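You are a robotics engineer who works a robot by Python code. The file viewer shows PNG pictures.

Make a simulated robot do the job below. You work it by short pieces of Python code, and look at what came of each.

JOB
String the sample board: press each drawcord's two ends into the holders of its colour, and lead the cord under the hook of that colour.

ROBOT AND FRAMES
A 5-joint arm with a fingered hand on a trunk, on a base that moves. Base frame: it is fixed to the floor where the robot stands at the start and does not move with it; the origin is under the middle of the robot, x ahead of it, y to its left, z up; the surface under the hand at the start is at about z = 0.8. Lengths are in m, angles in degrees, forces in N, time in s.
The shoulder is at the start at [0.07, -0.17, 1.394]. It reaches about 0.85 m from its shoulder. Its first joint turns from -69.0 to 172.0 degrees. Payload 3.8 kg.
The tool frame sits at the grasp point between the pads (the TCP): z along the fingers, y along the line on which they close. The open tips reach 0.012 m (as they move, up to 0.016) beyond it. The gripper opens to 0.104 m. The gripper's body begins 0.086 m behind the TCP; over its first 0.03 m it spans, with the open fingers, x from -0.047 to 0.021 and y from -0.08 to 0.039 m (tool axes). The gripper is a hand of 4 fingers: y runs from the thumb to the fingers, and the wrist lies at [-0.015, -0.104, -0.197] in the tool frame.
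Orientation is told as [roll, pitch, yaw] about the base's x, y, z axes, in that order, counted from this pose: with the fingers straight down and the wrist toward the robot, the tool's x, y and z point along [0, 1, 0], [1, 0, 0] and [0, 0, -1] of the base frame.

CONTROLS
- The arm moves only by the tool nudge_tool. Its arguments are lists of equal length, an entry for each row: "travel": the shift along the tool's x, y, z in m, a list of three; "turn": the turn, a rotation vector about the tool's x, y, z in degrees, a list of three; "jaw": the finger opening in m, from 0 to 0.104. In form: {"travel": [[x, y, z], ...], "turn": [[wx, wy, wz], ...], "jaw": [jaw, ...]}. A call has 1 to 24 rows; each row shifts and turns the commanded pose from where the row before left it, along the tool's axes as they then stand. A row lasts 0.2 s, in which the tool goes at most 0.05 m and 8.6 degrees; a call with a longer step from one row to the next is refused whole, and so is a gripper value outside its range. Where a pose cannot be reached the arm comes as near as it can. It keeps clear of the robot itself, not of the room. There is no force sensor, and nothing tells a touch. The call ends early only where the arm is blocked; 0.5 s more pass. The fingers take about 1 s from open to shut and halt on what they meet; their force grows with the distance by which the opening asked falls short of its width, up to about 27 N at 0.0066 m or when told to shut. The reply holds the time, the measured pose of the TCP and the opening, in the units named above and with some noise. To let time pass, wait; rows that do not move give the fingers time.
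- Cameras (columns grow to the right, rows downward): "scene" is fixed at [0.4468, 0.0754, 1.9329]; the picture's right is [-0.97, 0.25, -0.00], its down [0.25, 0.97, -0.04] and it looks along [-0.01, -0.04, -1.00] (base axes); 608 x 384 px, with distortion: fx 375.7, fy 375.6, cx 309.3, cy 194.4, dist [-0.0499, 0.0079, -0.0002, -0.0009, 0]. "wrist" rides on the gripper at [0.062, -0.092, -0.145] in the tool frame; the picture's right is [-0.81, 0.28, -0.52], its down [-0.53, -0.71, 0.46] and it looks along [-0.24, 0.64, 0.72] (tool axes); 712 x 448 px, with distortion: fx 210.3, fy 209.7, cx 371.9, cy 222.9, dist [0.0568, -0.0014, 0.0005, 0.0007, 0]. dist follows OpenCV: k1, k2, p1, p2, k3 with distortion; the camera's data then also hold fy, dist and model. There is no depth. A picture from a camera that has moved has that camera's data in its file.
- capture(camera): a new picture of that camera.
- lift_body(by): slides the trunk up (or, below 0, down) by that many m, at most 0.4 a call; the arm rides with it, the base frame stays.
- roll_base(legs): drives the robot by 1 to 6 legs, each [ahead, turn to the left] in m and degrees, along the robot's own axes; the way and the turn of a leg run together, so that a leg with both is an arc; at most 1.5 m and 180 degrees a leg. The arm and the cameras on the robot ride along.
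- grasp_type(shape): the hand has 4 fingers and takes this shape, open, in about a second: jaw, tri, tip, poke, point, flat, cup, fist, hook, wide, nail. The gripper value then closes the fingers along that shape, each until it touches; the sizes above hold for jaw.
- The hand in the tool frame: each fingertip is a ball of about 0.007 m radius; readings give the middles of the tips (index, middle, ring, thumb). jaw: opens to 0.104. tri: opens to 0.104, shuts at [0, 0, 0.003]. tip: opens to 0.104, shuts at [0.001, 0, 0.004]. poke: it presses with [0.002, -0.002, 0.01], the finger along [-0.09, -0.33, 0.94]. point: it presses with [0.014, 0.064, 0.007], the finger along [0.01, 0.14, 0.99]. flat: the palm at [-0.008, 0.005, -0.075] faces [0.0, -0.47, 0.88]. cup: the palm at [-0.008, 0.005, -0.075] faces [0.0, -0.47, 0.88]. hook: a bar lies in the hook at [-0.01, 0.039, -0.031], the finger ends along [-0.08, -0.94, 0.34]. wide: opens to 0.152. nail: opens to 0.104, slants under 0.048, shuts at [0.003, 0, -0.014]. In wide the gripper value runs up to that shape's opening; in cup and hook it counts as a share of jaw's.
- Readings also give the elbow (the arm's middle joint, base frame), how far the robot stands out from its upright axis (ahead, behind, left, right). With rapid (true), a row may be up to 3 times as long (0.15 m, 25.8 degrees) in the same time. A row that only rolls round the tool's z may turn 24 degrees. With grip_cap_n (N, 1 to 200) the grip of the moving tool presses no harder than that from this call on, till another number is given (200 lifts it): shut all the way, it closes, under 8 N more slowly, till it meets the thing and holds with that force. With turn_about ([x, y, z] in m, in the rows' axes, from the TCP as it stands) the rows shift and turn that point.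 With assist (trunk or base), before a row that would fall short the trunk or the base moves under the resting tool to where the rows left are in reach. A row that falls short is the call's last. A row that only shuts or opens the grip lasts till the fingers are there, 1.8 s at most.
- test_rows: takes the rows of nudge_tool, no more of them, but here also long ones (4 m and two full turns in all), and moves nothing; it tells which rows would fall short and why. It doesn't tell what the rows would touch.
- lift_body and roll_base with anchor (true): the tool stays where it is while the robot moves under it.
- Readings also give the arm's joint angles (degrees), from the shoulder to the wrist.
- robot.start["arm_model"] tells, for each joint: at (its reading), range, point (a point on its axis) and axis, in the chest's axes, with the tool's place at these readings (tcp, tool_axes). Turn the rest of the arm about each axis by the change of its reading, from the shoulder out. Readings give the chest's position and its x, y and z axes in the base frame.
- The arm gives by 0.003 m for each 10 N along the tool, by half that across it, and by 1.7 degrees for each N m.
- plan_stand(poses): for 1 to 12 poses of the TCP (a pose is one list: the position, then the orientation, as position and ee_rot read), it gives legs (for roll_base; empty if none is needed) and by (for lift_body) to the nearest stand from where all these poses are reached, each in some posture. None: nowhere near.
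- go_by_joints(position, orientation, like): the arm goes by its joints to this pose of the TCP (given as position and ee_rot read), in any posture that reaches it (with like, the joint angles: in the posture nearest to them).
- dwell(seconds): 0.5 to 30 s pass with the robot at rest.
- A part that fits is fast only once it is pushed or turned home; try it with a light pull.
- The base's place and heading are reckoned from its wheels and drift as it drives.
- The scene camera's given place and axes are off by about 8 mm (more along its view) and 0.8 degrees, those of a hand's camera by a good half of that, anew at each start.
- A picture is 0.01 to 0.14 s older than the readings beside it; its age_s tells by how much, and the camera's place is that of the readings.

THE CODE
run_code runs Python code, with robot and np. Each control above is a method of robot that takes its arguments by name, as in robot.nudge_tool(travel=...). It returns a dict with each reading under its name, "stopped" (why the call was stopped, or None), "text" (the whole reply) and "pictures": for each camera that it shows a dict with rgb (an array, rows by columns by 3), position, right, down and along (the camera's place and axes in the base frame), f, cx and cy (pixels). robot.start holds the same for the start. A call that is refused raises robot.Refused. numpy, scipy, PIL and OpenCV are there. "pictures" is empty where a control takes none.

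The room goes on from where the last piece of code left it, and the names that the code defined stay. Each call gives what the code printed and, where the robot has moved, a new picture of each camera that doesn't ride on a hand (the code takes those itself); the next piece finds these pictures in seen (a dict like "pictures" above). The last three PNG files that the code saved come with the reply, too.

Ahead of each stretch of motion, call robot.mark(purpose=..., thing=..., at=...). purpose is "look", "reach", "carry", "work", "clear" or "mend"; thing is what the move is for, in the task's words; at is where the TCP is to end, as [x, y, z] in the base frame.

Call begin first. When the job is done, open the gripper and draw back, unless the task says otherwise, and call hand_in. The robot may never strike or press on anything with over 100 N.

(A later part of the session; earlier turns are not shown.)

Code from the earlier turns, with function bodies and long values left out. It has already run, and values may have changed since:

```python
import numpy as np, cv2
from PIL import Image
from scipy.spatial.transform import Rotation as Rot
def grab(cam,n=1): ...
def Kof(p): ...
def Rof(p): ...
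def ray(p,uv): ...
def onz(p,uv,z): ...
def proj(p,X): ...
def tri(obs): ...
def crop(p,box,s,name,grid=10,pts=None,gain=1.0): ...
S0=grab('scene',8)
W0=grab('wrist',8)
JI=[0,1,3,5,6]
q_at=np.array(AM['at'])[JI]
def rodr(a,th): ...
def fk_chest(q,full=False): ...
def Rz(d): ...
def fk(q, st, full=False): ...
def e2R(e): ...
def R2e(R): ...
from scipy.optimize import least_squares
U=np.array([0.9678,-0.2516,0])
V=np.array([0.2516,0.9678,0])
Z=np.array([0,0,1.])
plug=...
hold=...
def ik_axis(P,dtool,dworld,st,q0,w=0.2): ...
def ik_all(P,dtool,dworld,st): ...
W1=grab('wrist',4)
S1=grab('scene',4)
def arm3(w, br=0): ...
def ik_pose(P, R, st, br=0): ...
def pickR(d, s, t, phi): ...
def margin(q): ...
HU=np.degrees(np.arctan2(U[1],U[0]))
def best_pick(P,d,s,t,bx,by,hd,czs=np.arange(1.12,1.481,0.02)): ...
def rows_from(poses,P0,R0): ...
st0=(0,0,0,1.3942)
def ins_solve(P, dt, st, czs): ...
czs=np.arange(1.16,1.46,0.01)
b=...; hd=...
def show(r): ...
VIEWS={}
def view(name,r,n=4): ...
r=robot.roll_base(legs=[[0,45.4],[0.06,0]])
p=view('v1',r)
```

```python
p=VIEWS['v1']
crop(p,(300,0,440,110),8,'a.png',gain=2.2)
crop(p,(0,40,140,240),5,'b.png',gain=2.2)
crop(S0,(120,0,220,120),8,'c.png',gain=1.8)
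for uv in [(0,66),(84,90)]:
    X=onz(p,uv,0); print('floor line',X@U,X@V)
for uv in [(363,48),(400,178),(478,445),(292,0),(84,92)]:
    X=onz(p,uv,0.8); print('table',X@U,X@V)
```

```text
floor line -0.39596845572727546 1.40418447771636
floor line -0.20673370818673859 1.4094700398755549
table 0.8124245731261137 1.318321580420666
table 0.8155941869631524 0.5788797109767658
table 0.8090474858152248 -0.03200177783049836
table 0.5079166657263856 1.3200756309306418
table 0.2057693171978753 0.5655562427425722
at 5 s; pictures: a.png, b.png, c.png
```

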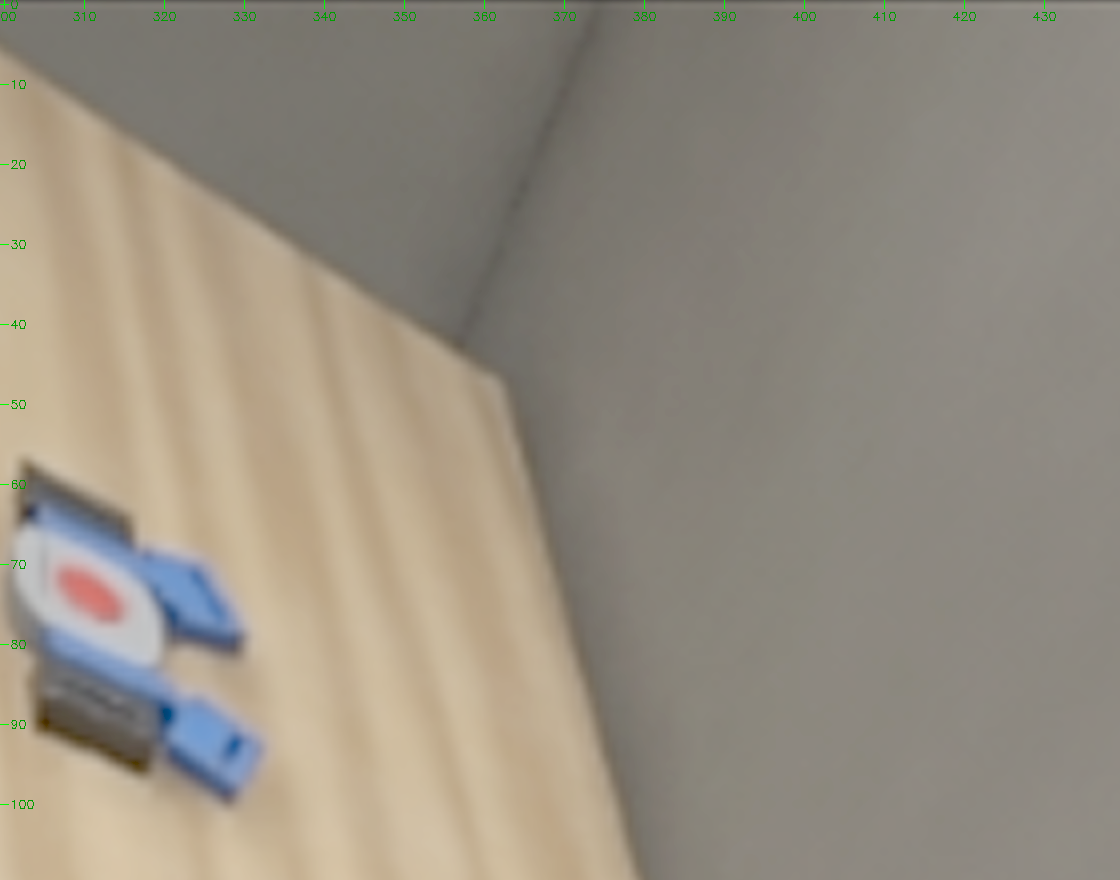

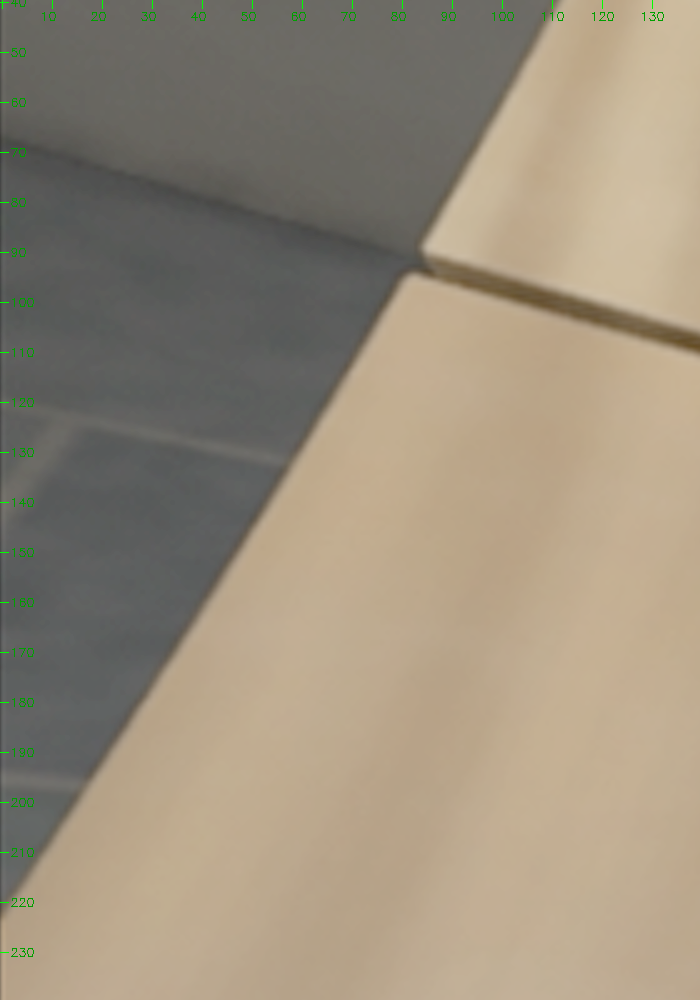

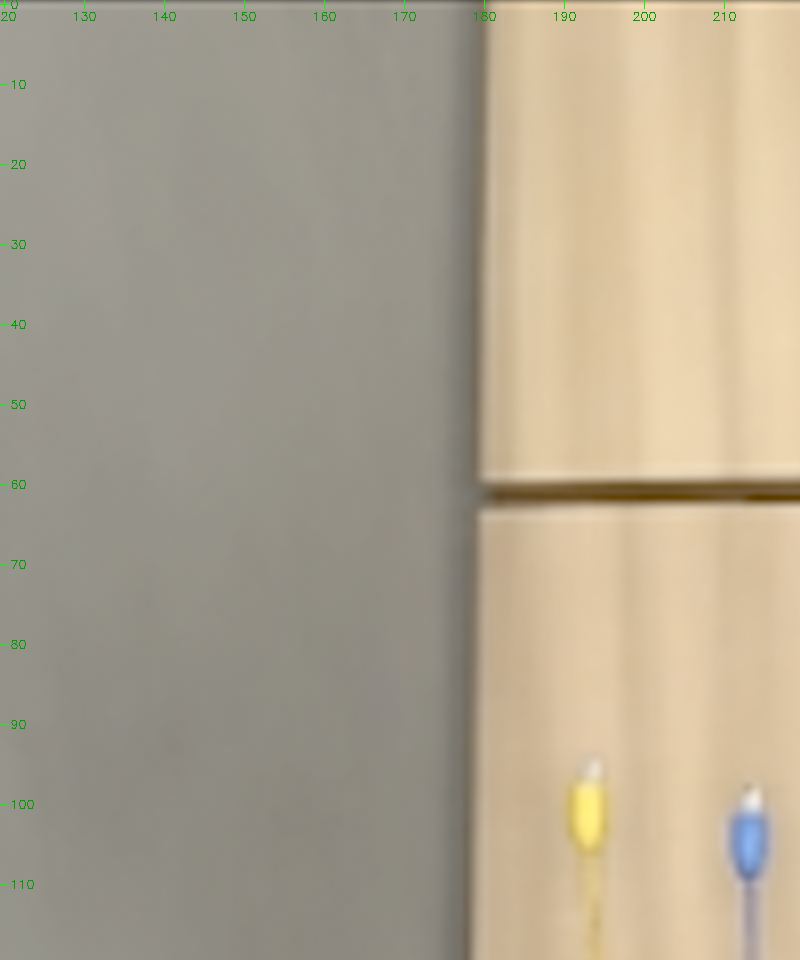

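```python
p=VIEWS['v1']
for uv in [(357,42),(365,22),(374,1)]:
    d=ray(p,uv);X=p['position']+d*(1.405-p['position']@V)/(d@V);print('wall corner',X@U,X[2])
for i in range(4):
    c=robot.capture(camera='wrist');q=c['pictures']['wrist'];print(q['position'],q['along'],q['right'],c['taken'])
for k in VIEWS:
    p=VIEWS[k];print(k,p['R'].T@(p['position']-p['P']),(p['R'].T@Rof(p)).T.ravel())
def stof(r):
    c=r['chest position'];a=r['chest axes'][0]; return (c[0],c[1],np.degrees(np.arctan2(a[1],a[0])),c[2])
ST=stof(r);QC=q_at.copy()
print(ST,fk(QC,ST)[0],r['position'])
HANDPTS=np.array([[0,0.032,0.004],[0,0.05,-0.035],[0,0.05,-0.07],[-0.047,0.04,-0.07],[0.024,0.04,-0.086],[-0.047,-0.08,-0.116],[0.021,-0.08,-0.116],[0,-0.032,0.004],[0.085,-0.092,-0.145],[0,0,0.011]])
def check(qs,st=None):
    st=st or ST;o=[]
    for q in qs:
        p,R,pts,ax=fk(q,st,True);H=p+HANDPTS@R.T
        o.append([p@U,p@V,p[2],(H@U).max(),H[:,2].min(),pts[2]@U,pts[2][2],pts[3]@U,pts[3][2]])
    return np.array(o)
def pick_solve(P,d,s,t,st,q0):
    dt=np.array([s*np.cos(np.radians(t)),0,np.sin(np.radians(t))])
    q,e=ik_axis(P,dt,d,st,q0);return q,e
for cz in [1.394,1.37,1.35]:
  st=ST[:3]+(cz,)
  for dz in [0,0.03,0.08]:
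    q,e=pick_solve(plug['Y_r']+dz*Z,-V,-1,35,st,np.array([-2,48,39,-44,46.]));print(cz,dz,q.round(1),e.round(4),np.degrees(np.arcsin(fk(q,st)[1][2,1])).round(1))
st=ST[:3]+(1.36,)
q,e=pick_solve(plug['Y_r']+0.08*Z-0.02*U,-V,-1,35,st,np.array([-2,48,39,-44,46.]))
print(check([QC+(q-QC)*i/10 for i in range(11)],st))
```

```text
wall corner 0.8070083583526179 0.7784557032853907
wall corner 0.8064603469983597 0.8569825325975649
wall corner 0.8084450873112086 0.9303808511618127
[0.429  0.0715 1.1737] [ 0.627   0.2861 -0.7246] [ 0.7688 -0.3777  0.5161] 
[0.429  0.0715 1.1737] [ 0.627   0.2861 -0.7246] [ 0.7688 -0.3777  0.5161] 
[0.429  0.0715 1.1737] [ 0.627   0.2861 -0.7246] [ 0.7688 -0.3777  0.5161] 
[0.429  0.0715 1.1737] [ 0.627   0.2861 -0.7246] [ 0.7688 -0.3777  0.5161] 
v0 [ 0.0632 -0.0917 -0.1437] [-0.8106  0.2744 -0.5174 -0.5328 -0.7121  0.4572 -0.243   0.6462  0.7234]
v1 [ 0.0627 -0.0906 -0.1444] [-0.8111  0.276  -0.5156 -0.5324 -0.7135  0.4555 -0.2422  0.644   0.7257]
(0.0406, 0.0391, np.float64(45.08507462953572), 1.3939) [0.5372 0.0903 1.0284] [0.5375, 0.0916, 1.0295]
1.394 0 [ 12.7  45.3  17.3 -33.9  33.7] 0.0006 -6.6
1.394 0.03 [ -6.5  49.   45.8 -46.6  50.3] 0.0 0.4
1.394 0.08 [-20.5  55.9  64.5 -55.7  65.1] 0.0 7.4
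1.37 0 [ -4.3  48.3  42.6 -45.2  48.3] 0.0 -0.5
1.37 0.03 [-13.8  52.2  55.9 -51.4  57.6] 0.0 3.9
1.37 0.08 [-26.5  59.8  71.1 -59.2  72.2] 0.0 10.6
1.35 0 [-11.   50.8  52.1 -49.6  54.7] 0.0 2.5
1.35 0.03 [-19.   55.   62.6 -54.8  63.3] 0.0 6.6
1.35 0.08 [-31.5  63.4  75.9 -62.1  78.7] 0.0 13.5
[[ 0.4972  0.2226  0.9945  0.5579  0.9835  0.5431  1.4162  0.4572  1.1917]
 [ 0.5543  0.2159  0.9943  0.608   0.9834  0.5401  1.4028  0.4841  1.1832]
 [ 0.6081  0.1993  0.9943  0.6541  0.9835  0.5353  1.3874  0.51    1.1741]
 [ 0.6567  0.1733  0.9931  0.6951  0.9826  0.5286  1.3701  0.5342  1.1639]
 [ 0.6985  0.139   0.9896  0.7297  0.978   0.5202  1.3511  0.5562  1.1521]
 [ 0.732   0.0978  0.9827  0.76    0.9703  0.5102  1.3307  0.5752  1.1383]
 [ 0.7561  0.0514  0.9719  0.7857  0.9591  0.4987  1.3089  0.5906  1.1222]
 [ 0.7698  0.002   0.9567  0.8019  0.944   0.4858  1.2862  0.6021  1.1034]
 [ 0.7728 -0.0486  0.9372  0.808   0.925   0.4717  1.2628  0.609   1.0819]
 [ 0.7649 -0.0982  0.9137  0.8037  0.9024  0.4565  1.2389  0.611   1.0578]
 [ 0.7461 -0.1449  0.887   0.7889  0.877   0.4402  1.2148  0.608   1.0312]]
at 5 s; pictures: none, as the robot has not moved
```

```python
def uvz(u,v,z): return u*U+v*V+z*Z
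def touv(P): P=np.asarray(P); return np.stack([P@U,P@V,P[...,2]],-1)
def jac(q,st):
    p,R,pts,ax=fk(q,st,True); k=np.pi/180
    return p,R,np.cross(ax,p-pts).T*k,ax.T*k
def proj_pos(q,P,st,off=np.zeros(3)):
    q=q.copy()
    for i in range(20):
        p,R,Jp,Jw=jac(q,st); o=R@off; J=Jp+np.cross(Jw.T,o).T; e=P-p-o
        if np.linalg.norm(e)<1e-6: break
        q+=J.T@np.linalg.solve(J@J.T+1e-9*np.eye(3),e)
    return q
from scipy.interpolate import CubicSpline,PchipInterpolator
def mkpath(q0,q1,via=None,st=None,m=80,straight=True,qvia=None):
    st=st or ST; s=np.linspace(0,1,m+1)
    ql=q0+(q1-q0)*s[:,None]
    if qvia is not None:
        ql=PchipInterpolator([0]+[a for a,b in qvia]+[1],[q0]+[b for a,b in qvia]+[q1])(s)
    if not straight: return ql
    via=via or []
    Ps=[fk(q0,st)[0]]+[b for a,b in via]+[fk(q1,st)[0]]
    Pd=PchipInterpolator([0]+[a for a,b in via]+[1],touv(np.array(Ps)))(s)
    return np.array([proj_pos(a,uvz(*b)/np.array([U@U,U@U,1]),st) for a,b in zip(ql,Pd)])
def timed(qs,vmax=0.03,wmax=6.5,st=None,nmin=2):
    st=st or ST; F=[fk(q,st) for q in qs]
    c=[0]
    for i in range(1,len(qs)):
        c.append(c[-1]+max(np.linalg.norm(F[i][0]-F[i-1][0])/vmax,np.degrees(Rot.from_matrix(F[i-1][1].T@F[i][1]).magnitude())/wmax,np.abs(qs[i]-qs[i-1]).max()/9,1e-9))
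    c=np.array(c);L=c[-1]
    if L>3:
        n=int(np.ceil(L+1.4)); w=np.ones(n);w[0]=w[-1]=0.45;w[1]=w[-2]=0.85
    else:
        n=max(nmin,int(np.ceil(L)));w=np.ones(n)
    t=np.cumsum(w)/w.sum()*L
    return np.array([[np.interp(x,c,qs[:,j]) for j in range(5)] for x in t])
JAW=0.104;RL=r
def run(qs,jaw=None,test=False,**kw):
    global QC,JAW,RL,ST
    n=len(qs)
    if jaw is None: js=[JAW]*n
    elif np.isscalar(jaw): js=list(np.linspace(JAW,jaw,n+1)[1:])
    else: js=list(jaw)
    js=[float(j) for j in js]
    tr,tu=rows_from([fk(q,ST) for q in qs],*fk(QC,ST))
    if test:
        return robot.test_rows(travel=tr[:24],turn=tu[:24],jaw=js[:24])['text'].split('\n')[0]
    k=int(np.ceil(n/24));idx=np.array_split(np.arange(n),k)
    for I in idx:
        a,b=I[0],I[-1]+1
        r=robot.nudge_tool(travel=tr[a:b],turn=tu[a:b],jaw=js[a:b],**kw)
        RL=r;QC=np.array(qs[b-1]);JAW=js[b-1]
        if r['stopped']: print('STOPPED',r['text']);break
    show(r)
    qm=np.array(r['joint angles'])[JI]
    print('  dq',(qm-QC).round(1),'dP uvz mm',(1000*touv(np.array(r['position'])-fk(QC,ST)[0])).round(1),'dR',np.degrees(Rot.from_matrix(e2R(r['ee_rot'])@fk(QC,ST)[1].T).as_rotvec()).round(1))
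    return r
U/=np.linalg.norm(U);V/=np.linalg.norm(V)
qh,e=pick_solve(uvz(0.715,-0.125,0.925),-V,-1,35,ST,np.array([-20,55,64,-55,65.]))
PATH=mkpath(QC,qh)
print(qh,e);print(check(PATH[::8]));print(PATH[::8].round(0))
qs=timed(PATH[:41]);print(len(qs),run(qs,test=True))
```

```text
[-37.3572  63.4592  87.749  -70.9192  82.9954] 5.939692498479276e-09
[[ 0.4972  0.2226  1.0284  0.5579  1.0174  0.5431  1.4501  0.4573  1.2256]
 [ 0.519   0.1878  1.0181  0.574   1.0071  0.5368  1.4176  0.4467  1.2108]
 [ 0.5408  0.1531  1.0077  0.5901  0.9969  0.5259  1.3921  0.4436  1.1969]
 [ 0.5625  0.1183  0.9974  0.6062  0.9868  0.5164  1.3756  0.4469  1.1829]
 [ 0.5843  0.0835  0.987   0.6232  0.9767  0.5097  1.3659  0.4555  1.1684]
 [ 0.6061  0.0488  0.9767  0.6413  0.9667  0.5023  1.3567  0.4683  1.1529]
 [ 0.6279  0.014   0.9664  0.6625  0.9567  0.4908  1.3428  0.484   1.1367]
 [ 0.6497 -0.0207  0.956   0.6867  0.9466  0.4756  1.3235  0.5025  1.12  ]
 [ 0.6714 -0.0555  0.9457  0.7108  0.9365  0.4601  1.3011  0.524   1.1028]
 [ 0.6932 -0.0902  0.9353  0.7346  0.9264  0.4472  1.2777  0.5491  1.0858]
 [ 0.715  -0.125   0.925   0.758   0.9152  0.4384  1.2554  0.5776  1.0698]]
[[-53. 113. 131. -41. 113.]
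 [-53. 103. 133. -52. 108.]
 [-53.  96. 132. -60. 104.]
 [-54.  92. 130. -65. 100.]
 [-55.  89. 127. -69.  98.]
 [-55.  86. 123. -70.  95.]
 [-54.  82. 118. -71.  93.]
 [-52.  77. 112. -72.  90.]
 [-48.  72. 105. -72.  88.]
 [-43.  67.  97. -72.  85.]
 [-37.  63.  88. -71.  83.]]
9 every row is in reach
at 5 s; pictures: scene
```

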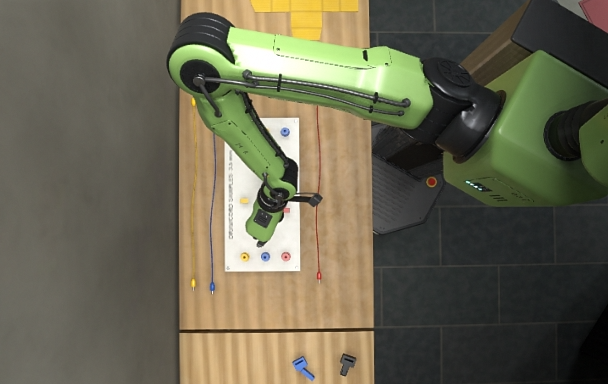

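```python
robot.mark(purpose='reach',thing='yellow drawcord end',at=fk(qh,ST)[0].tolist())
r=run(timed(PATH[:37]),jaw=0.06); p=view('v2',r); crop(p,(0,0,712,448),2,'a.png',grid=50)
if not r['stopped']:
    r=run(timed(PATH[36:]),jaw=0.03); p=view('v3',r); crop(p,(0,0,712,448),2,'b.png',grid=50)
```

```text
t 6.7 pos [0.5939, -0.0831, 0.9801] rot [-22.4, -4.5, 18.5] w 0.0606 stopped None
  q [-56.1, 89.1, 0.0, 125.0, 0.0, -69.6, 98.0] base [0.0417, 0.0451, 45.2] chest [0.0406, 0.0407, 1.3945] [0.7061, 0.7081, -0.0004] tips [0.0001, 0.0372, 0.0034] [-0.0005, -0.0372, 0.0026]
  dq [-1.   1.5 -0.   0.2  1.6] dP uvz mm [ 0.5  2.8 -1.8] dR [0.1 0.2 0.2]
t 9.2 pos [0.6617, -0.2979, 0.9262] rot [-35.1, -11.7, -14.5] w 0.0282 stopped None
  q [-37.1, 63.3, 0.0, 87.7, 0.0, -71.0, 82.5] base [0.0417, 0.0451, 45.2] chest [0.0403, 0.0402, 1.3947] [0.7061, 0.7081, 0.0] tips [-0.0002, 0.0224, 0.0044] [0.0009, -0.0234, 0.0033]
  dq [ 0.3 -0.2 -0.  -0.1 -0.5] dP uvz mm [0.4 3.2 1.2] dR [-0.   0.3  0.1]
at 9 s; pictures: scene, a.png, b.png
```

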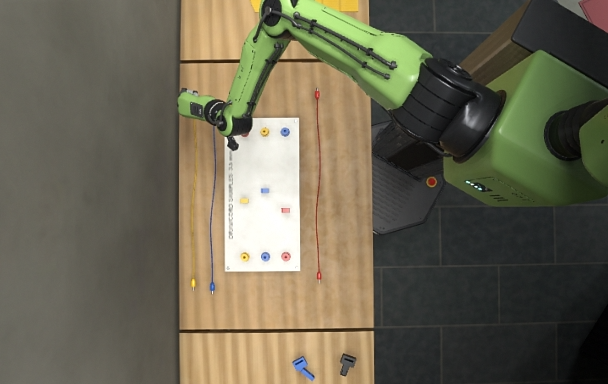

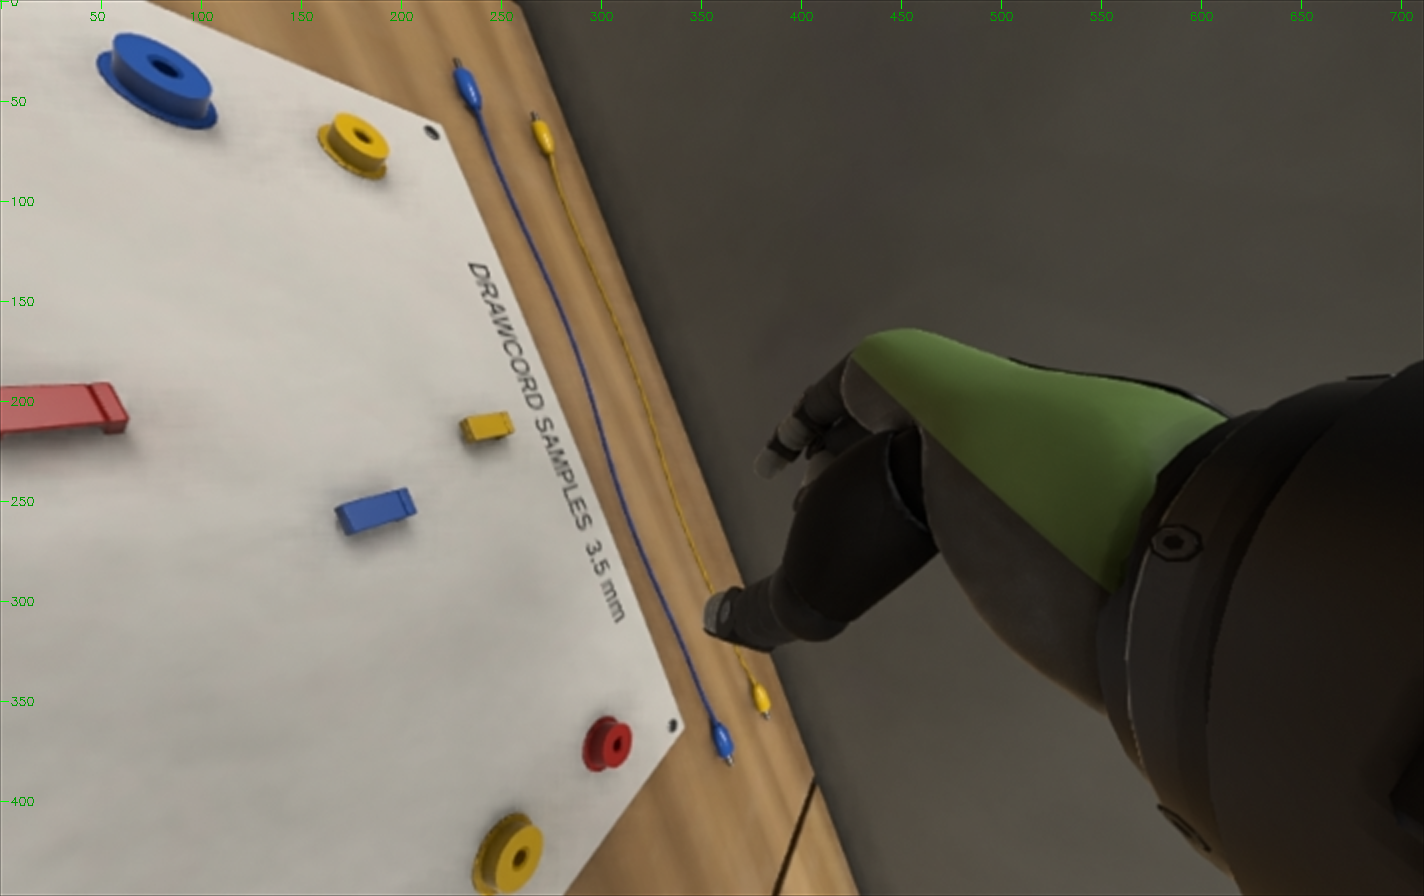

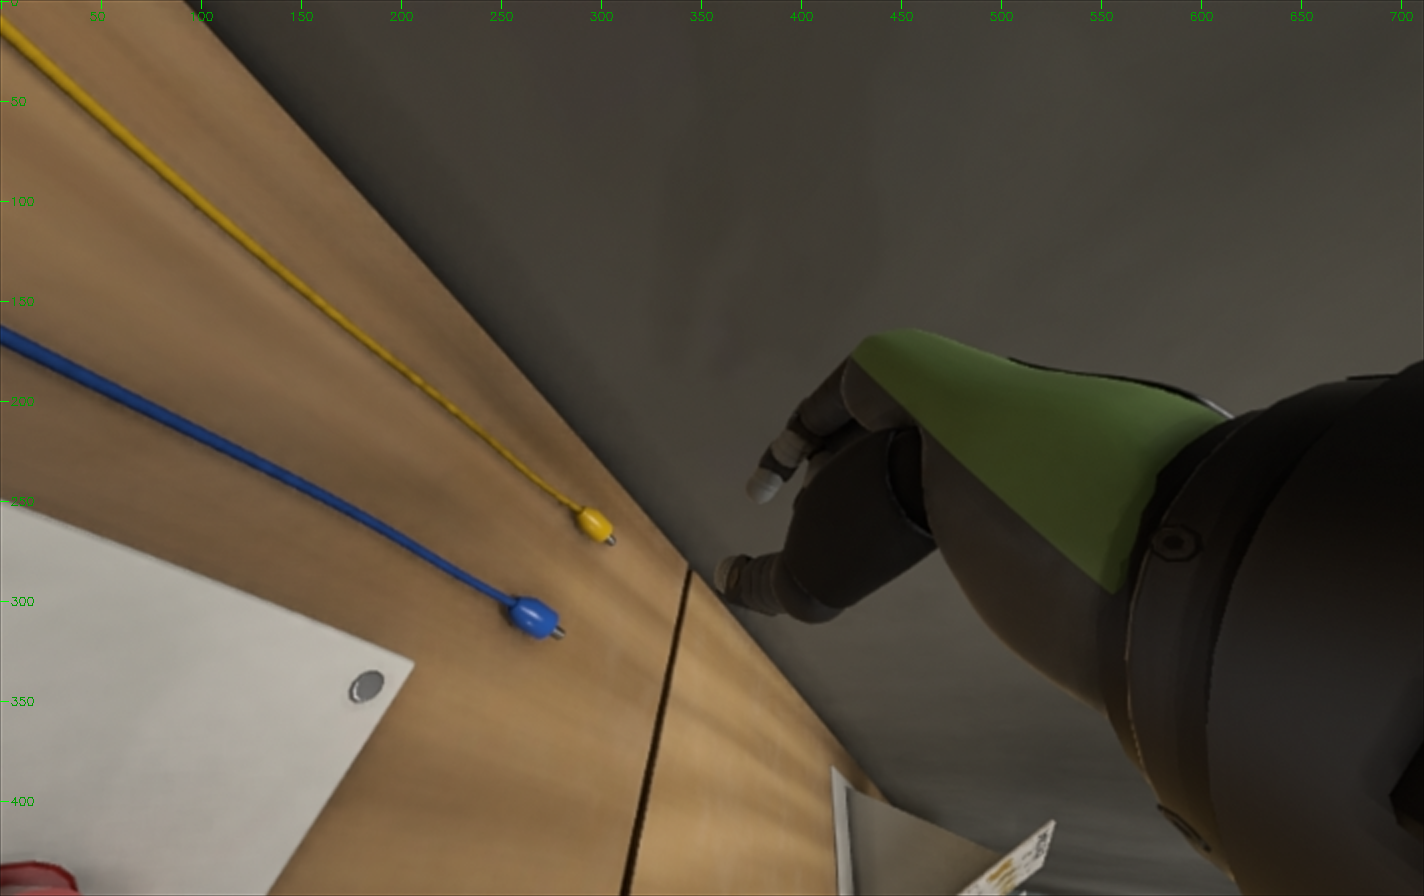

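```python
def tiles(items,name,s=10,h=20,gain=1.0,cols=3,mark=True):
    T=[]
    for p,uv in items:
        x,y=int(round(uv[0])),int(round(uv[1]))
        T.append(crop(p,(x-h,y-h,x+h,y+h),s,None,grid=5,pts=[uv] if mark else None,gain=gain))
    while len(T)%cols: T.append(np.zeros_like(T[0]))
    Image.fromarray(np.vstack([np.hstack(T[i:i+cols]) for i in range(0,len(T),cols)])).save(name)
def dark(p,uv,rad):
    g=p['f32'].max(2);uv=np.array(uv,float)
    yy,xx=np.mgrid[:g.shape[0],:g.shape[1]]
    for i in range(5):
        m=(xx-uv[0])**2+(yy-uv[1])**2<=rad**2
        hi=np.percentile(g[m],80);lo=g[m].min()
        w=np.clip((hi-g[m])/(hi-lo)-0.2,0,0.55);uv=np.array([(w*xx[m]).sum(),(w*yy[m]).sum()])/w.sum()
    return uv
v0,v1,v2,v3=[VIEWS['v%d'%i] for i in range(4)]
v0['f32']=W0['f32'];v0['rgb']=W0['rgb'];VIEWS['s']=S0
OBS={}
def ob(vn,name,uv): OBS[(vn,name)]=np.array(uv,float)
for vn,name,uv,rad in [('v0','hR_r',(293,186.4),3.2),('v0','hY_r',(266.7,202.2),4),('v0','hB_r',(232.8,222.7),4.5),('v0','hY_l',(110.5,18.5),3.5),('v0','hB_l',(49.3,11.2),4.5),
 ('v1','hR_l',(289.5,237.7),4),('v1','hB_l',(325,239.3),3.5),('v1','hY_l',(354.3,241.3),3),
 ('v2','hB_l',(82.5,33.5),9),('v2','hY_l',(181,67.3),6),('v2','hR_r',(308.3,372),4.5),('v2','hY_r',(259.7,428.5),6),
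 ('s','hR_r',(243.3,130.8),2.2),('s','hY_r',(263.8,130.7),2.2),('s','hB_r',(284.3,130.4),2.2),('s','hY_l',(243.9,256.8),2.2),('s','hB_l',(264.5,256.9),2.2),('s','hR_l',(285.4,256.6),2.2)]:
    ob(vn,name,dark(VIEWS[vn],uv,rad))
tiles([(VIEWS[k[0]],uv) for k,uv in OBS.items() if k[0]!='s'],'a.png',s=9,cols=4)
tiles([(v1,(260.3,216.3)),(v1,(372.7,227.2)),(v2,(220.5,61.5)),(v2,(342,365)),(v3,(207.3,331)),(v3,(183,343)),(v2,(336.3,362.2)),(v2,(215.7,65.5)),(v3,(345,285)),(v2,(407,388)),(v1,(267.3,222)),(v1,(369.7,230.5))],'b.png',s=12,h=15,cols=4)
tiles([(v3,(298,262)),(v3,(268,309)),(v2,(380.5,349)),(v2,(361.5,372)),(v2,(233,43)),(v2,(271,66))],'c.png',s=11,h=22,cols=3,mark=False,gain=1.3)
```

```text
at 9 s; pictures: a.png, b.png, c.png
```

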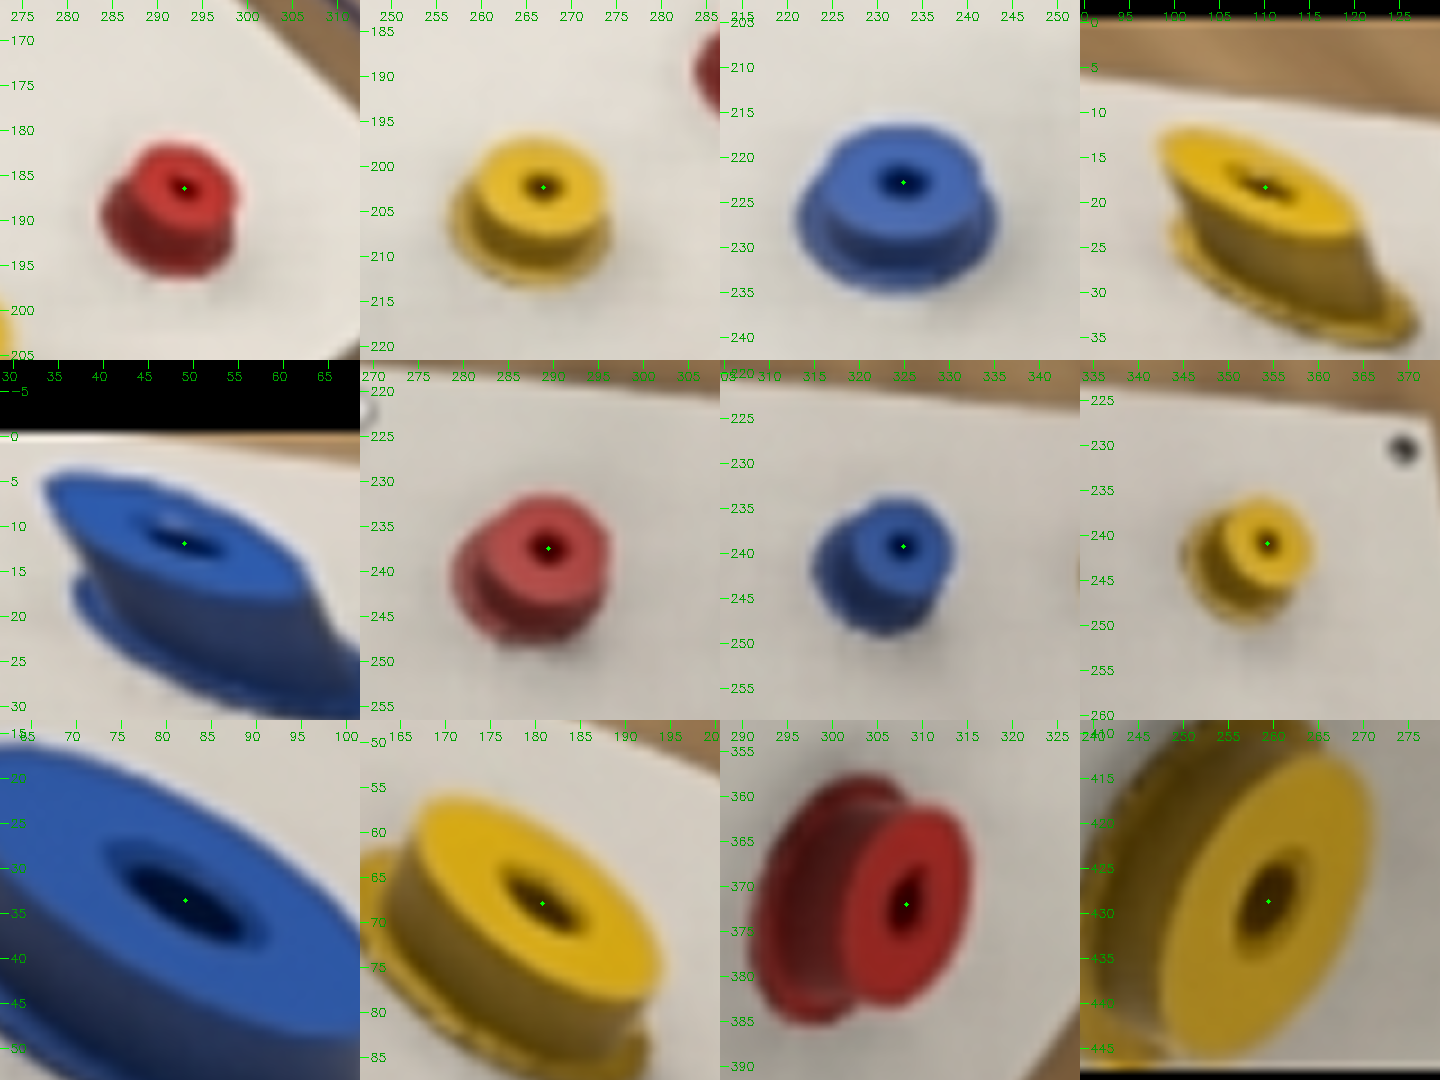

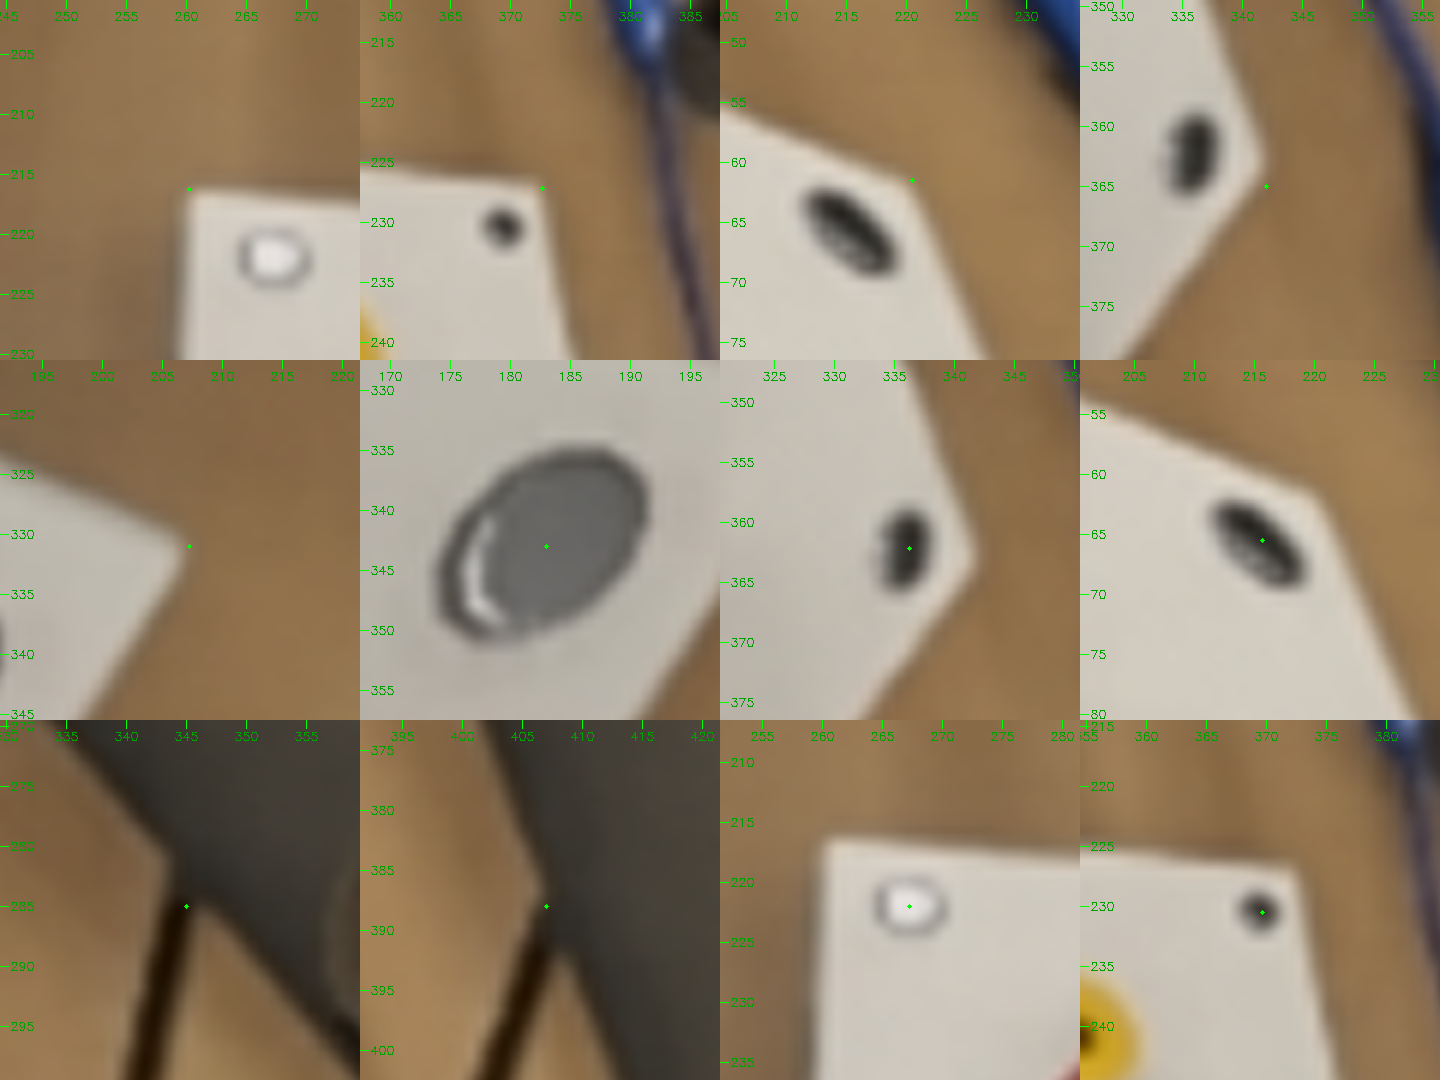

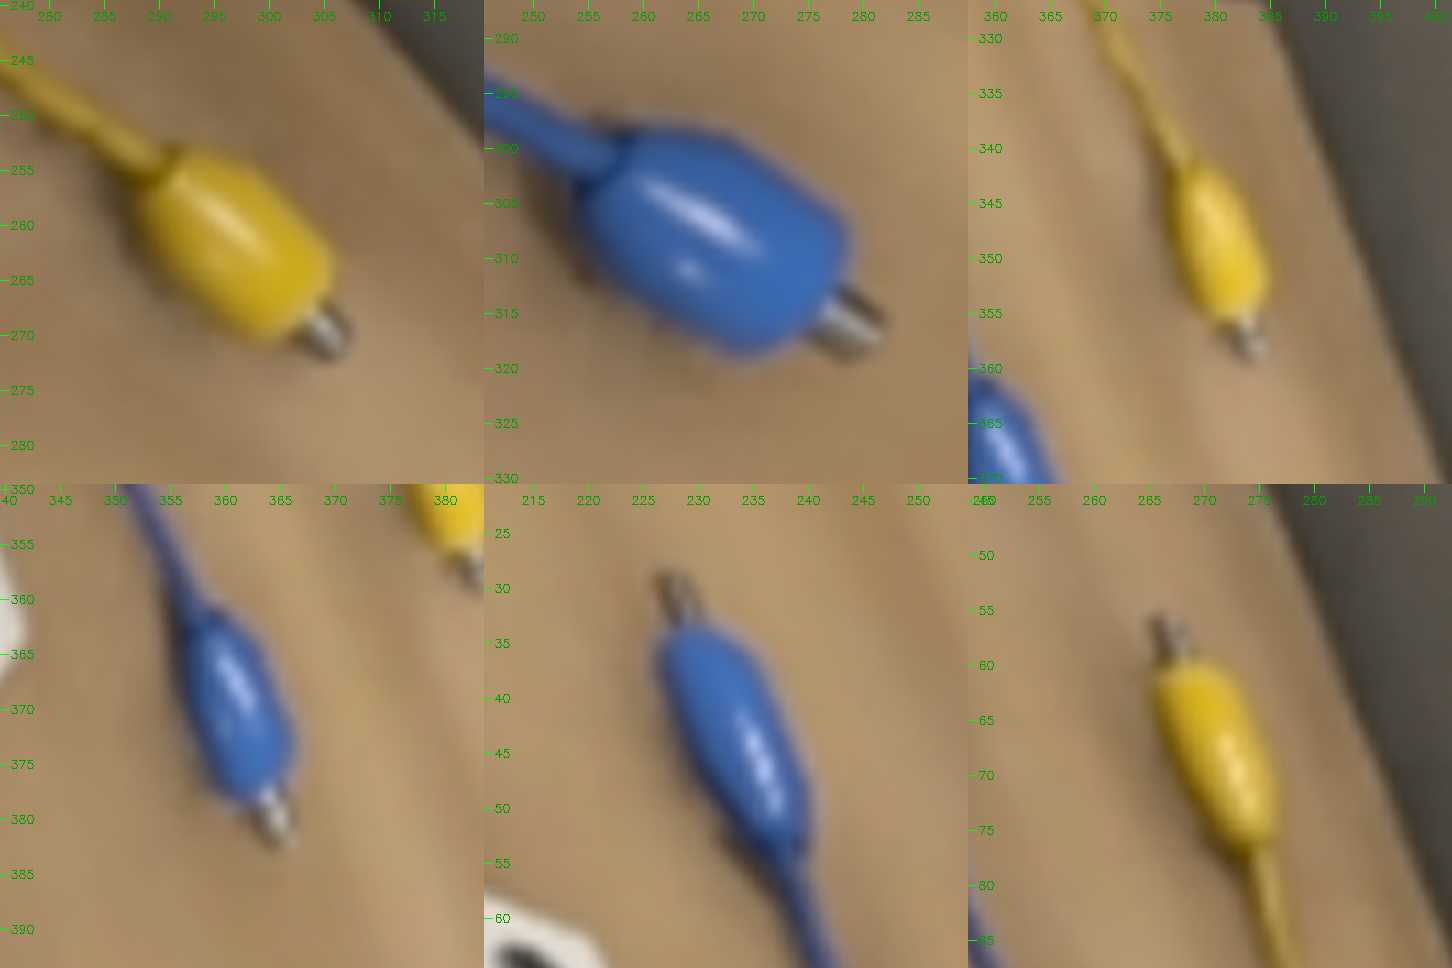

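```python
ob('v1','c_nl',(260.2,216.3));ob('v1','c_fl',(372.7,226.8));ob('v2','c_fl',(220.4,61.9));ob('v2','c_fr',(342.1,363.5));ob('v3','c_fr',(207.2,330.9))
ob('v0','c_fr',(326.8,192.0));ob('v0','c_nr',(229.2,265.6));ob('v0','c_fl',(137,12.2))
ob('s','c_fr',(224.1,117.4));ob('s','c_nr',(298.7,117.1));ob('s','c_fl',(224.3,271.3));ob('s','c_nl',(299.7,270.4))
ob('v3','sc_fr',(182.8,342.8));ob('v2','sc_fr',(335.9,362.3));ob('v0','sc_fr',(320.4,190.5));ob('v2','sc_fl',(215.3,65.8));ob('v1','sc_fl',(369.4,230.4))
ob('v3','Yr_back',(290.2,255.3));ob('v2','Yr_back',(377.7,342.2));ob('v0','Yr_back',(360.8,186.8));ob('s','Yr_back',(193.1,106.0))
ob('v3','Yr_tip',(305.4,270.0));ob('v2','Yr_tip',(383.4,358.8));ob('v0','Yr_tip',(370.8,196.0));ob('s','Yr_tip',(193.5,94.2))
ob('v3','Br_back',(256.6,301.6));ob('v2','Br_back',(357.6,362.2));ob('v0','Br_back',(343.8,195.0));ob('s','Br_back',(213.2,109.6))
ob('v3','Br_tip',(279.8,317.2));ob('v2','Br_tip',(365.2,381.8));ob('v0','Br_tip',(355.3,205.3));ob('s','Br_tip',(213.4,97.5))
ob('v2','Bl_tip',(227.4,28.8));ob('s','Bl_tip',(212,293.7));ob('v2','Bl_back',(238.3,54));ob('s','Bl_back',(211.9,281.5))
ob('v2','Yl_tip',(266.2,55.8));ob('s','Yl_tip',(192.9,290.2));ob('v2','Yl_back',(274.9,76.3));ob('s','Yl_back',(192.8,277.8))
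STAND={'v0':0,'v1':1,'v2':1,'v3':1}; REF=1
def rv(a): return Rot.from_rotvec(a).as_matrix()
def mkcam(p,pos,R):
    q=dict(p);q['position']=pos;q['right'],q['down'],q['along']=R.T;return q
def fastproj(p,pos,R,X):
    Xc=(X-pos)@R;x=Xc[...,0]/Xc[...,2];y=Xc[...,1]/Xc[...,2];k1,k2,p1,p2,k3=p['dist'];r2=x*x+y*y;f=1+k1*r2+k2*r2*r2
    return np.stack([p['f']*(x*f+2*p1*x*y+p2*(r2+2*x*x))+p['cx'],p['fy']*(y*f+p1*(r2+2*y*y)+2*p2*x*y)+p['cy']],-1)
def BA(sp=0.0004,sr=0.05,verbose=True):
    global HE,MAP,CAM,SOFF
    names=sorted({k[1] for k in OBS});vns=sorted({k[0] for k in OBS}-{'s'});stands=sorted({STAND[v] for v in vns}-{REF})
    X0=[]
    for n in names:
        o=[(VIEWS[k[0]],uv) for k,uv in OBS.items() if k[1]==n]
        X0.append(tri(o)[0] if len(o)>1 else onz(o[0][0],o[0][1],0.81))
    R0={v:Rof(VIEWS[v]) for v in vns+['s']}
    def unpack(x):
        he=x[:6];sc=x[6:12];i=12;so={s:x[i+3*j:i+3*j+3] for j,s in enumerate(stands)};so[REF]=np.zeros(3);i+=3*len(stands)
        vn={v:x[i+6*j:i+6*j+6] for j,v in enumerate(vns)};i+=6*len(vns)
        zz=x[i:i+2];X=dict(zip(names,x[i+2:].reshape(-1,3)))
        cams={'s':(S0['position']+sc[3:],R0['s']@rv(sc[:3]))}
        for v in vns:
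            R=R0[v];pos=VIEWS[v]['position']+R@(he[3:]+vn[v][3:]);R=R@rv(he[:3])@rv(vn[v][:3])
            s=so[STAND[v]];B=rv([0,0,s[2]]);cams[v]=(B@pos+[s[0],s[1],0],B@R)
        return he,sc,so,vn,zz,X,cams
    def f(x):
        he,sc,so,vn,zz,X,cams=unpack(x);o=[]
        for (v,n),uv in OBS.items():
            o.append((fastproj(VIEWS[v],*cams[v],X[n])-uv)/(0.5 if ('tip' in n or 'back' in n) else 0.25))
        o+=[he[:3]/np.radians(0.45),he[3:]/0.004,sc[:3]/np.radians(0.8),sc[3:]/0.01]
        for s in stands:o.append(so[s]/[0.01,0.01,0.015])
        for v in vns:o+=[vn[v][:3]/np.radians(sr),vn[v][3:]/sp]
        o.append([(X[n][2]-zz[0])/0.0002 for n in names if n[0]=='h' and n[2]=='_']);o.append([(X[n][2]-zz[1])/0.0002 for n in names if n[:2]=='c_'])
        return np.concatenate(o)
    x0=np.r_[np.zeros(12+3*len(stands)+6*len(vns)),0.82,0.805,np.ravel(X0)]
    s=least_squares(f,x0,x_scale=0.001,loss='soft_l1',f_scale=2)
    he,sc,so,vn,zz,X,cams=unpack(s.x);C=np.linalg.inv(s.jac.T@s.jac);sd=np.sqrt(np.diag(C))
    HE=he;MAP=X;SOFF=so;CAM={v:mkcam(VIEWS[v],*cams[v]) for v in cams}
    if verbose:
        print('cost',2*s.cost,len(s.fun)-len(s.x));print('he',np.degrees(he[:3]),he[3:]*1000,'sd',np.degrees(sd[:3]),sd[3:6]*1000);print('sc',np.degrees(sc[:3]),sc[3:]*1000);print('so',so,'z',zz)
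        for v in vns:print(v,np.degrees(vn[v][:3]).round(2),(vn[v][3:]*1000).round(2))
        for n in names:print(n,touv(X[n]),[(k[0],(fastproj(VIEWS[k[0]],*cams[k[0]],X[n])-uv).round(1).tolist()) for k,uv in OBS.items() if k[1]==n and np.abs(fastproj(VIEWS[k[0]],*cams[k[0]],X[n])-uv).max()>0.35])
BA()
for k in ['v0','v1','v2','v3']:
    p=VIEWS[k];print(k,p['R'].T@(p['position']-p['P']),(p['R'].T@Rof(p)).T.ravel())
```

```text
cost 37.323811157883966 66
he [-0.2955 -0.1015  0.2946] [-1.3191  0.1374 -2.7731] sd [0.1313 0.2344 0.1858] [2.8109 2.9898 1.0676]
sc [-0.6828  0.6522  0.5217] [-4.9177 -4.5211 23.3437]
so {0: array([ 0.0019, -0.0007, -0.0033]), 1: array([0., 0., 0.])} z [0.8325 0.817 ]
v0 [-0.    0.01 -0.01] [ 0.04 -0.04 -0.05]
v1 [-0.03  0.   -0.01] [ 0.    0.29 -0.01]
v2 [ 0.05 -0.02  0.02] [-0.1  -0.4   0.01]
v3 [-0.01  0.01 -0.  ] [0.04 0.12 0.02]
Bl_back [0.6951 0.4077 0.8127] []
Bl_tip [0.6955 0.4448 0.8117] []
Br_back [ 0.6897 -0.1188  0.8121] [('v3', [-0.4, 0.1]), ('v2', [0.6, -0.1]), ('v0', [0.4, -0.1]), ('s', [0.1, -0.4])]
Br_tip [ 0.6903 -0.1543  0.8108] [('s', [-0.1, 0.4])]
Yl_back [0.7528 0.3964 0.813 ] []
Yl_tip [0.7542 0.4339 0.8105] []
Yr_back [ 0.7512 -0.1304  0.8128] [('s', [0.2, -0.4])]
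Yr_tip [ 0.753  -0.1652  0.8105] [('v3', [0.2, 0.6]), ('v2', [-0.1, -0.6]), ('s', [-0.5, 0.5])]
c_fl [0.6567 0.3763 0.817 ] []
c_fr [ 0.655  -0.0905  0.817 ] [('s', [0.1, 0.4])]
c_nl [0.4279 0.3759 0.817 ] []
c_nr [ 0.428  -0.0911  0.817 ] []
hB_l [0.5325 0.3319 0.8324] []
hB_r [ 0.4702 -0.0468  0.8325] []
hR_l [0.4707 0.3318 0.8325] []
hR_r [ 0.5937 -0.0466  0.8325] []
hY_l [0.5942 0.3318 0.8326] []
hY_r [ 0.532  -0.0468  0.8325] []
sc_fl [0.6466 0.3668 0.8168] []
sc_fr [ 0.6446 -0.0798  0.8188] []
v0 [ 0.0632 -0.0917 -0.1437] [-0.8106  0.2744 -0.5174 -0.5328 -0.7121  0.4572 -0.243   0.6462  0.7234]
v1 [ 0.0627 -0.0906 -0.1444] [-0.8111  0.276  -0.5156 -0.5324 -0.7135  0.4555 -0.2422  0.644   0.7257]
v2 [ 0.0623 -0.0913 -0.1468] [-0.8093  0.2746 -0.5192 -0.533  -0.7148  0.4528 -0.2468  0.6432  0.7248]
v3 [ 0.0632 -0.0919 -0.1442] [-0.8085  0.2743 -0.5207 -0.5347 -0.7121  0.4551 -0.2459  0.6463  0.7223]
at 9 s; pictures: none, as the robot has not moved
```

```python
MT=np.array([0.0623,-0.0917,-0.1449]); MR=Rot.from_matrix([VIEWS[k]['R'].T@Rof(VIEWS[k]) for k in ['v0','v1','v2','v3']]).mean().as_matrix()
def toolpose(p):
    R=Rof(p)@MR.T; return p['position']-R@MT,R
def calcam(p):
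    R=Rof(p);return mkcam(p,p['position']+R@HE[3:],R@rv(HE[:3]))
def toolcam(p): return mkcam(p,MT+MR@HE[3:],MR@rv(HE[:3]))
def circ(c,a,r,n=48):
    a=a/np.linalg.norm(a);e=np.cross(a,[0.3,0.5,0.81]);e/=np.linalg.norm(e);f=np.cross(a,e);t=np.linspace(0,2*np.pi,n,endpoint=False)
    return c+r*(np.cos(t)[:,None]*e+np.sin(t)[:,None]*f)
def P2(p,X): return fastproj(p,p['position'],np.array([p['right'],p['down'],p['along']]).T,np.asarray(X))
from scipy.spatial import ConvexHull
def hull(p,X):
    q=P2(p,X);return q[ConvexHull(q).vertices]
def ballsil(p,c,r=0.007): return P2(p,circ(np.array(c),np.array(c)-p['position'],r))
def overlay(p,box,s,polys,name=None,gain=1.0,grid=5):
    c=crop(p,box,s,None,grid=grid,gain=gain)
    for i,P in enumerate(polys):
        col=[(0,255,0),(255,0,255),(0,255,255),(255,255,255)][i%4]
        Q=((np.asarray(P)-box[:2]+0.5)*s-0.5)*16
        cv2.polylines(c,[Q.astype(np.int32)],True,col,1,cv2.LINE_AA,4)
    if name: Image.fromarray(c).save(name)
    return c
PROF=dict(r=0.007,l1=0.016,l2=0.010,r2=0.004,rp=0.0024,lp=0.011)
def plugpolys(p,F,d,pr=None):
    # F centre of front face, d pin direction
    pr=pr or PROF
    body=hull(p,np.vstack([circ(F,d,pr['r']),circ(F-d*pr['l1'],d,pr['r']),circ(F-d*(pr['l1']+pr['l2']),d,pr['r2'])]))
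    pin=hull(p,np.vstack([circ(F,d,pr['rp']),circ(F+d*pr['lp'],d,pr['rp'])]))
    return [body,pin]
def sdf(poly,G):
    # signed distance (convex polygon, approx), positive inside
    e=np.roll(poly,-1,0)-poly;n=np.stack([-e[:,1],e[:,0]],1);n/=np.linalg.norm(n,axis=1)[:,None]+1e-12
    if ((poly.mean(0)-poly[0])@n[0])<0:n=-n
    return (G@n.T-(poly*n).sum(1)).min(-1)
def cmask(p,col):
    I=p['f32']+4;R_,G_,B_=I[...,0],I[...,1],I[...,2];S=R_+G_+B_
    return {'B':(B_-R_)/S,'R':(R_-G_)/S,'Y':(G_-B_)/S}[col]
T=[]
for vn,k in [('v3','Br'),('v3','Yr'),('v2','Br')]:
    c=CAM[vn];d=MAP[k+'_tip']-MAP[k+'_back'];d[2]=0;d/=np.linalg.norm(d);F=MAP[k+'_back']+0.0255*d;F[2]=0.8118
    x,y=P2(c,F-0.008*d).round().astype(int);T.append(overlay(c,(x-22,y-22,x+22,y+22),11,plugpolys(c,F,d),gain=1.3))
Image.fromarray(np.hstack(T)).save('a.png')
T=[]
for vn in ['v3','v2','v1']:
    c=toolcam(VIEWS[vn]);ft=VIEWS[vn]['r']['fingertips'];print(ft)
    A=[]
    for j in (0,3):
        x,y=P2(c,ft[j]).round().astype(int);A.append(overlay(c,(x-22,y-22,x+22,y+22),11,[ballsil(c,ft[j])],gain=2))
    T.append(np.vstack(A))
Image.fromarray(np.hstack(T)).save('b.png')
```

```text
[[-0.0002, 0.0224, 0.0044], [-0.0089, -0.005, -0.0471], [-0.0259, -0.0073, -0.0547], [0.0009, -0.0234, 0.0033]]
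[[0.0001, 0.0372, 0.0034], [-0.0089, -0.005, -0.0471], [-0.0259, -0.0073, -0.0547], [-0.0005, -0.0372, 0.0026]]
[[0.0004, 0.0582, 0.0022], [-0.0087, -0.0025, -0.0475], [-0.0259, -0.0073, -0.0547], [-0.0007, -0.0601, 0.0021]]
at 9 s; pictures: a.png, b.png
```

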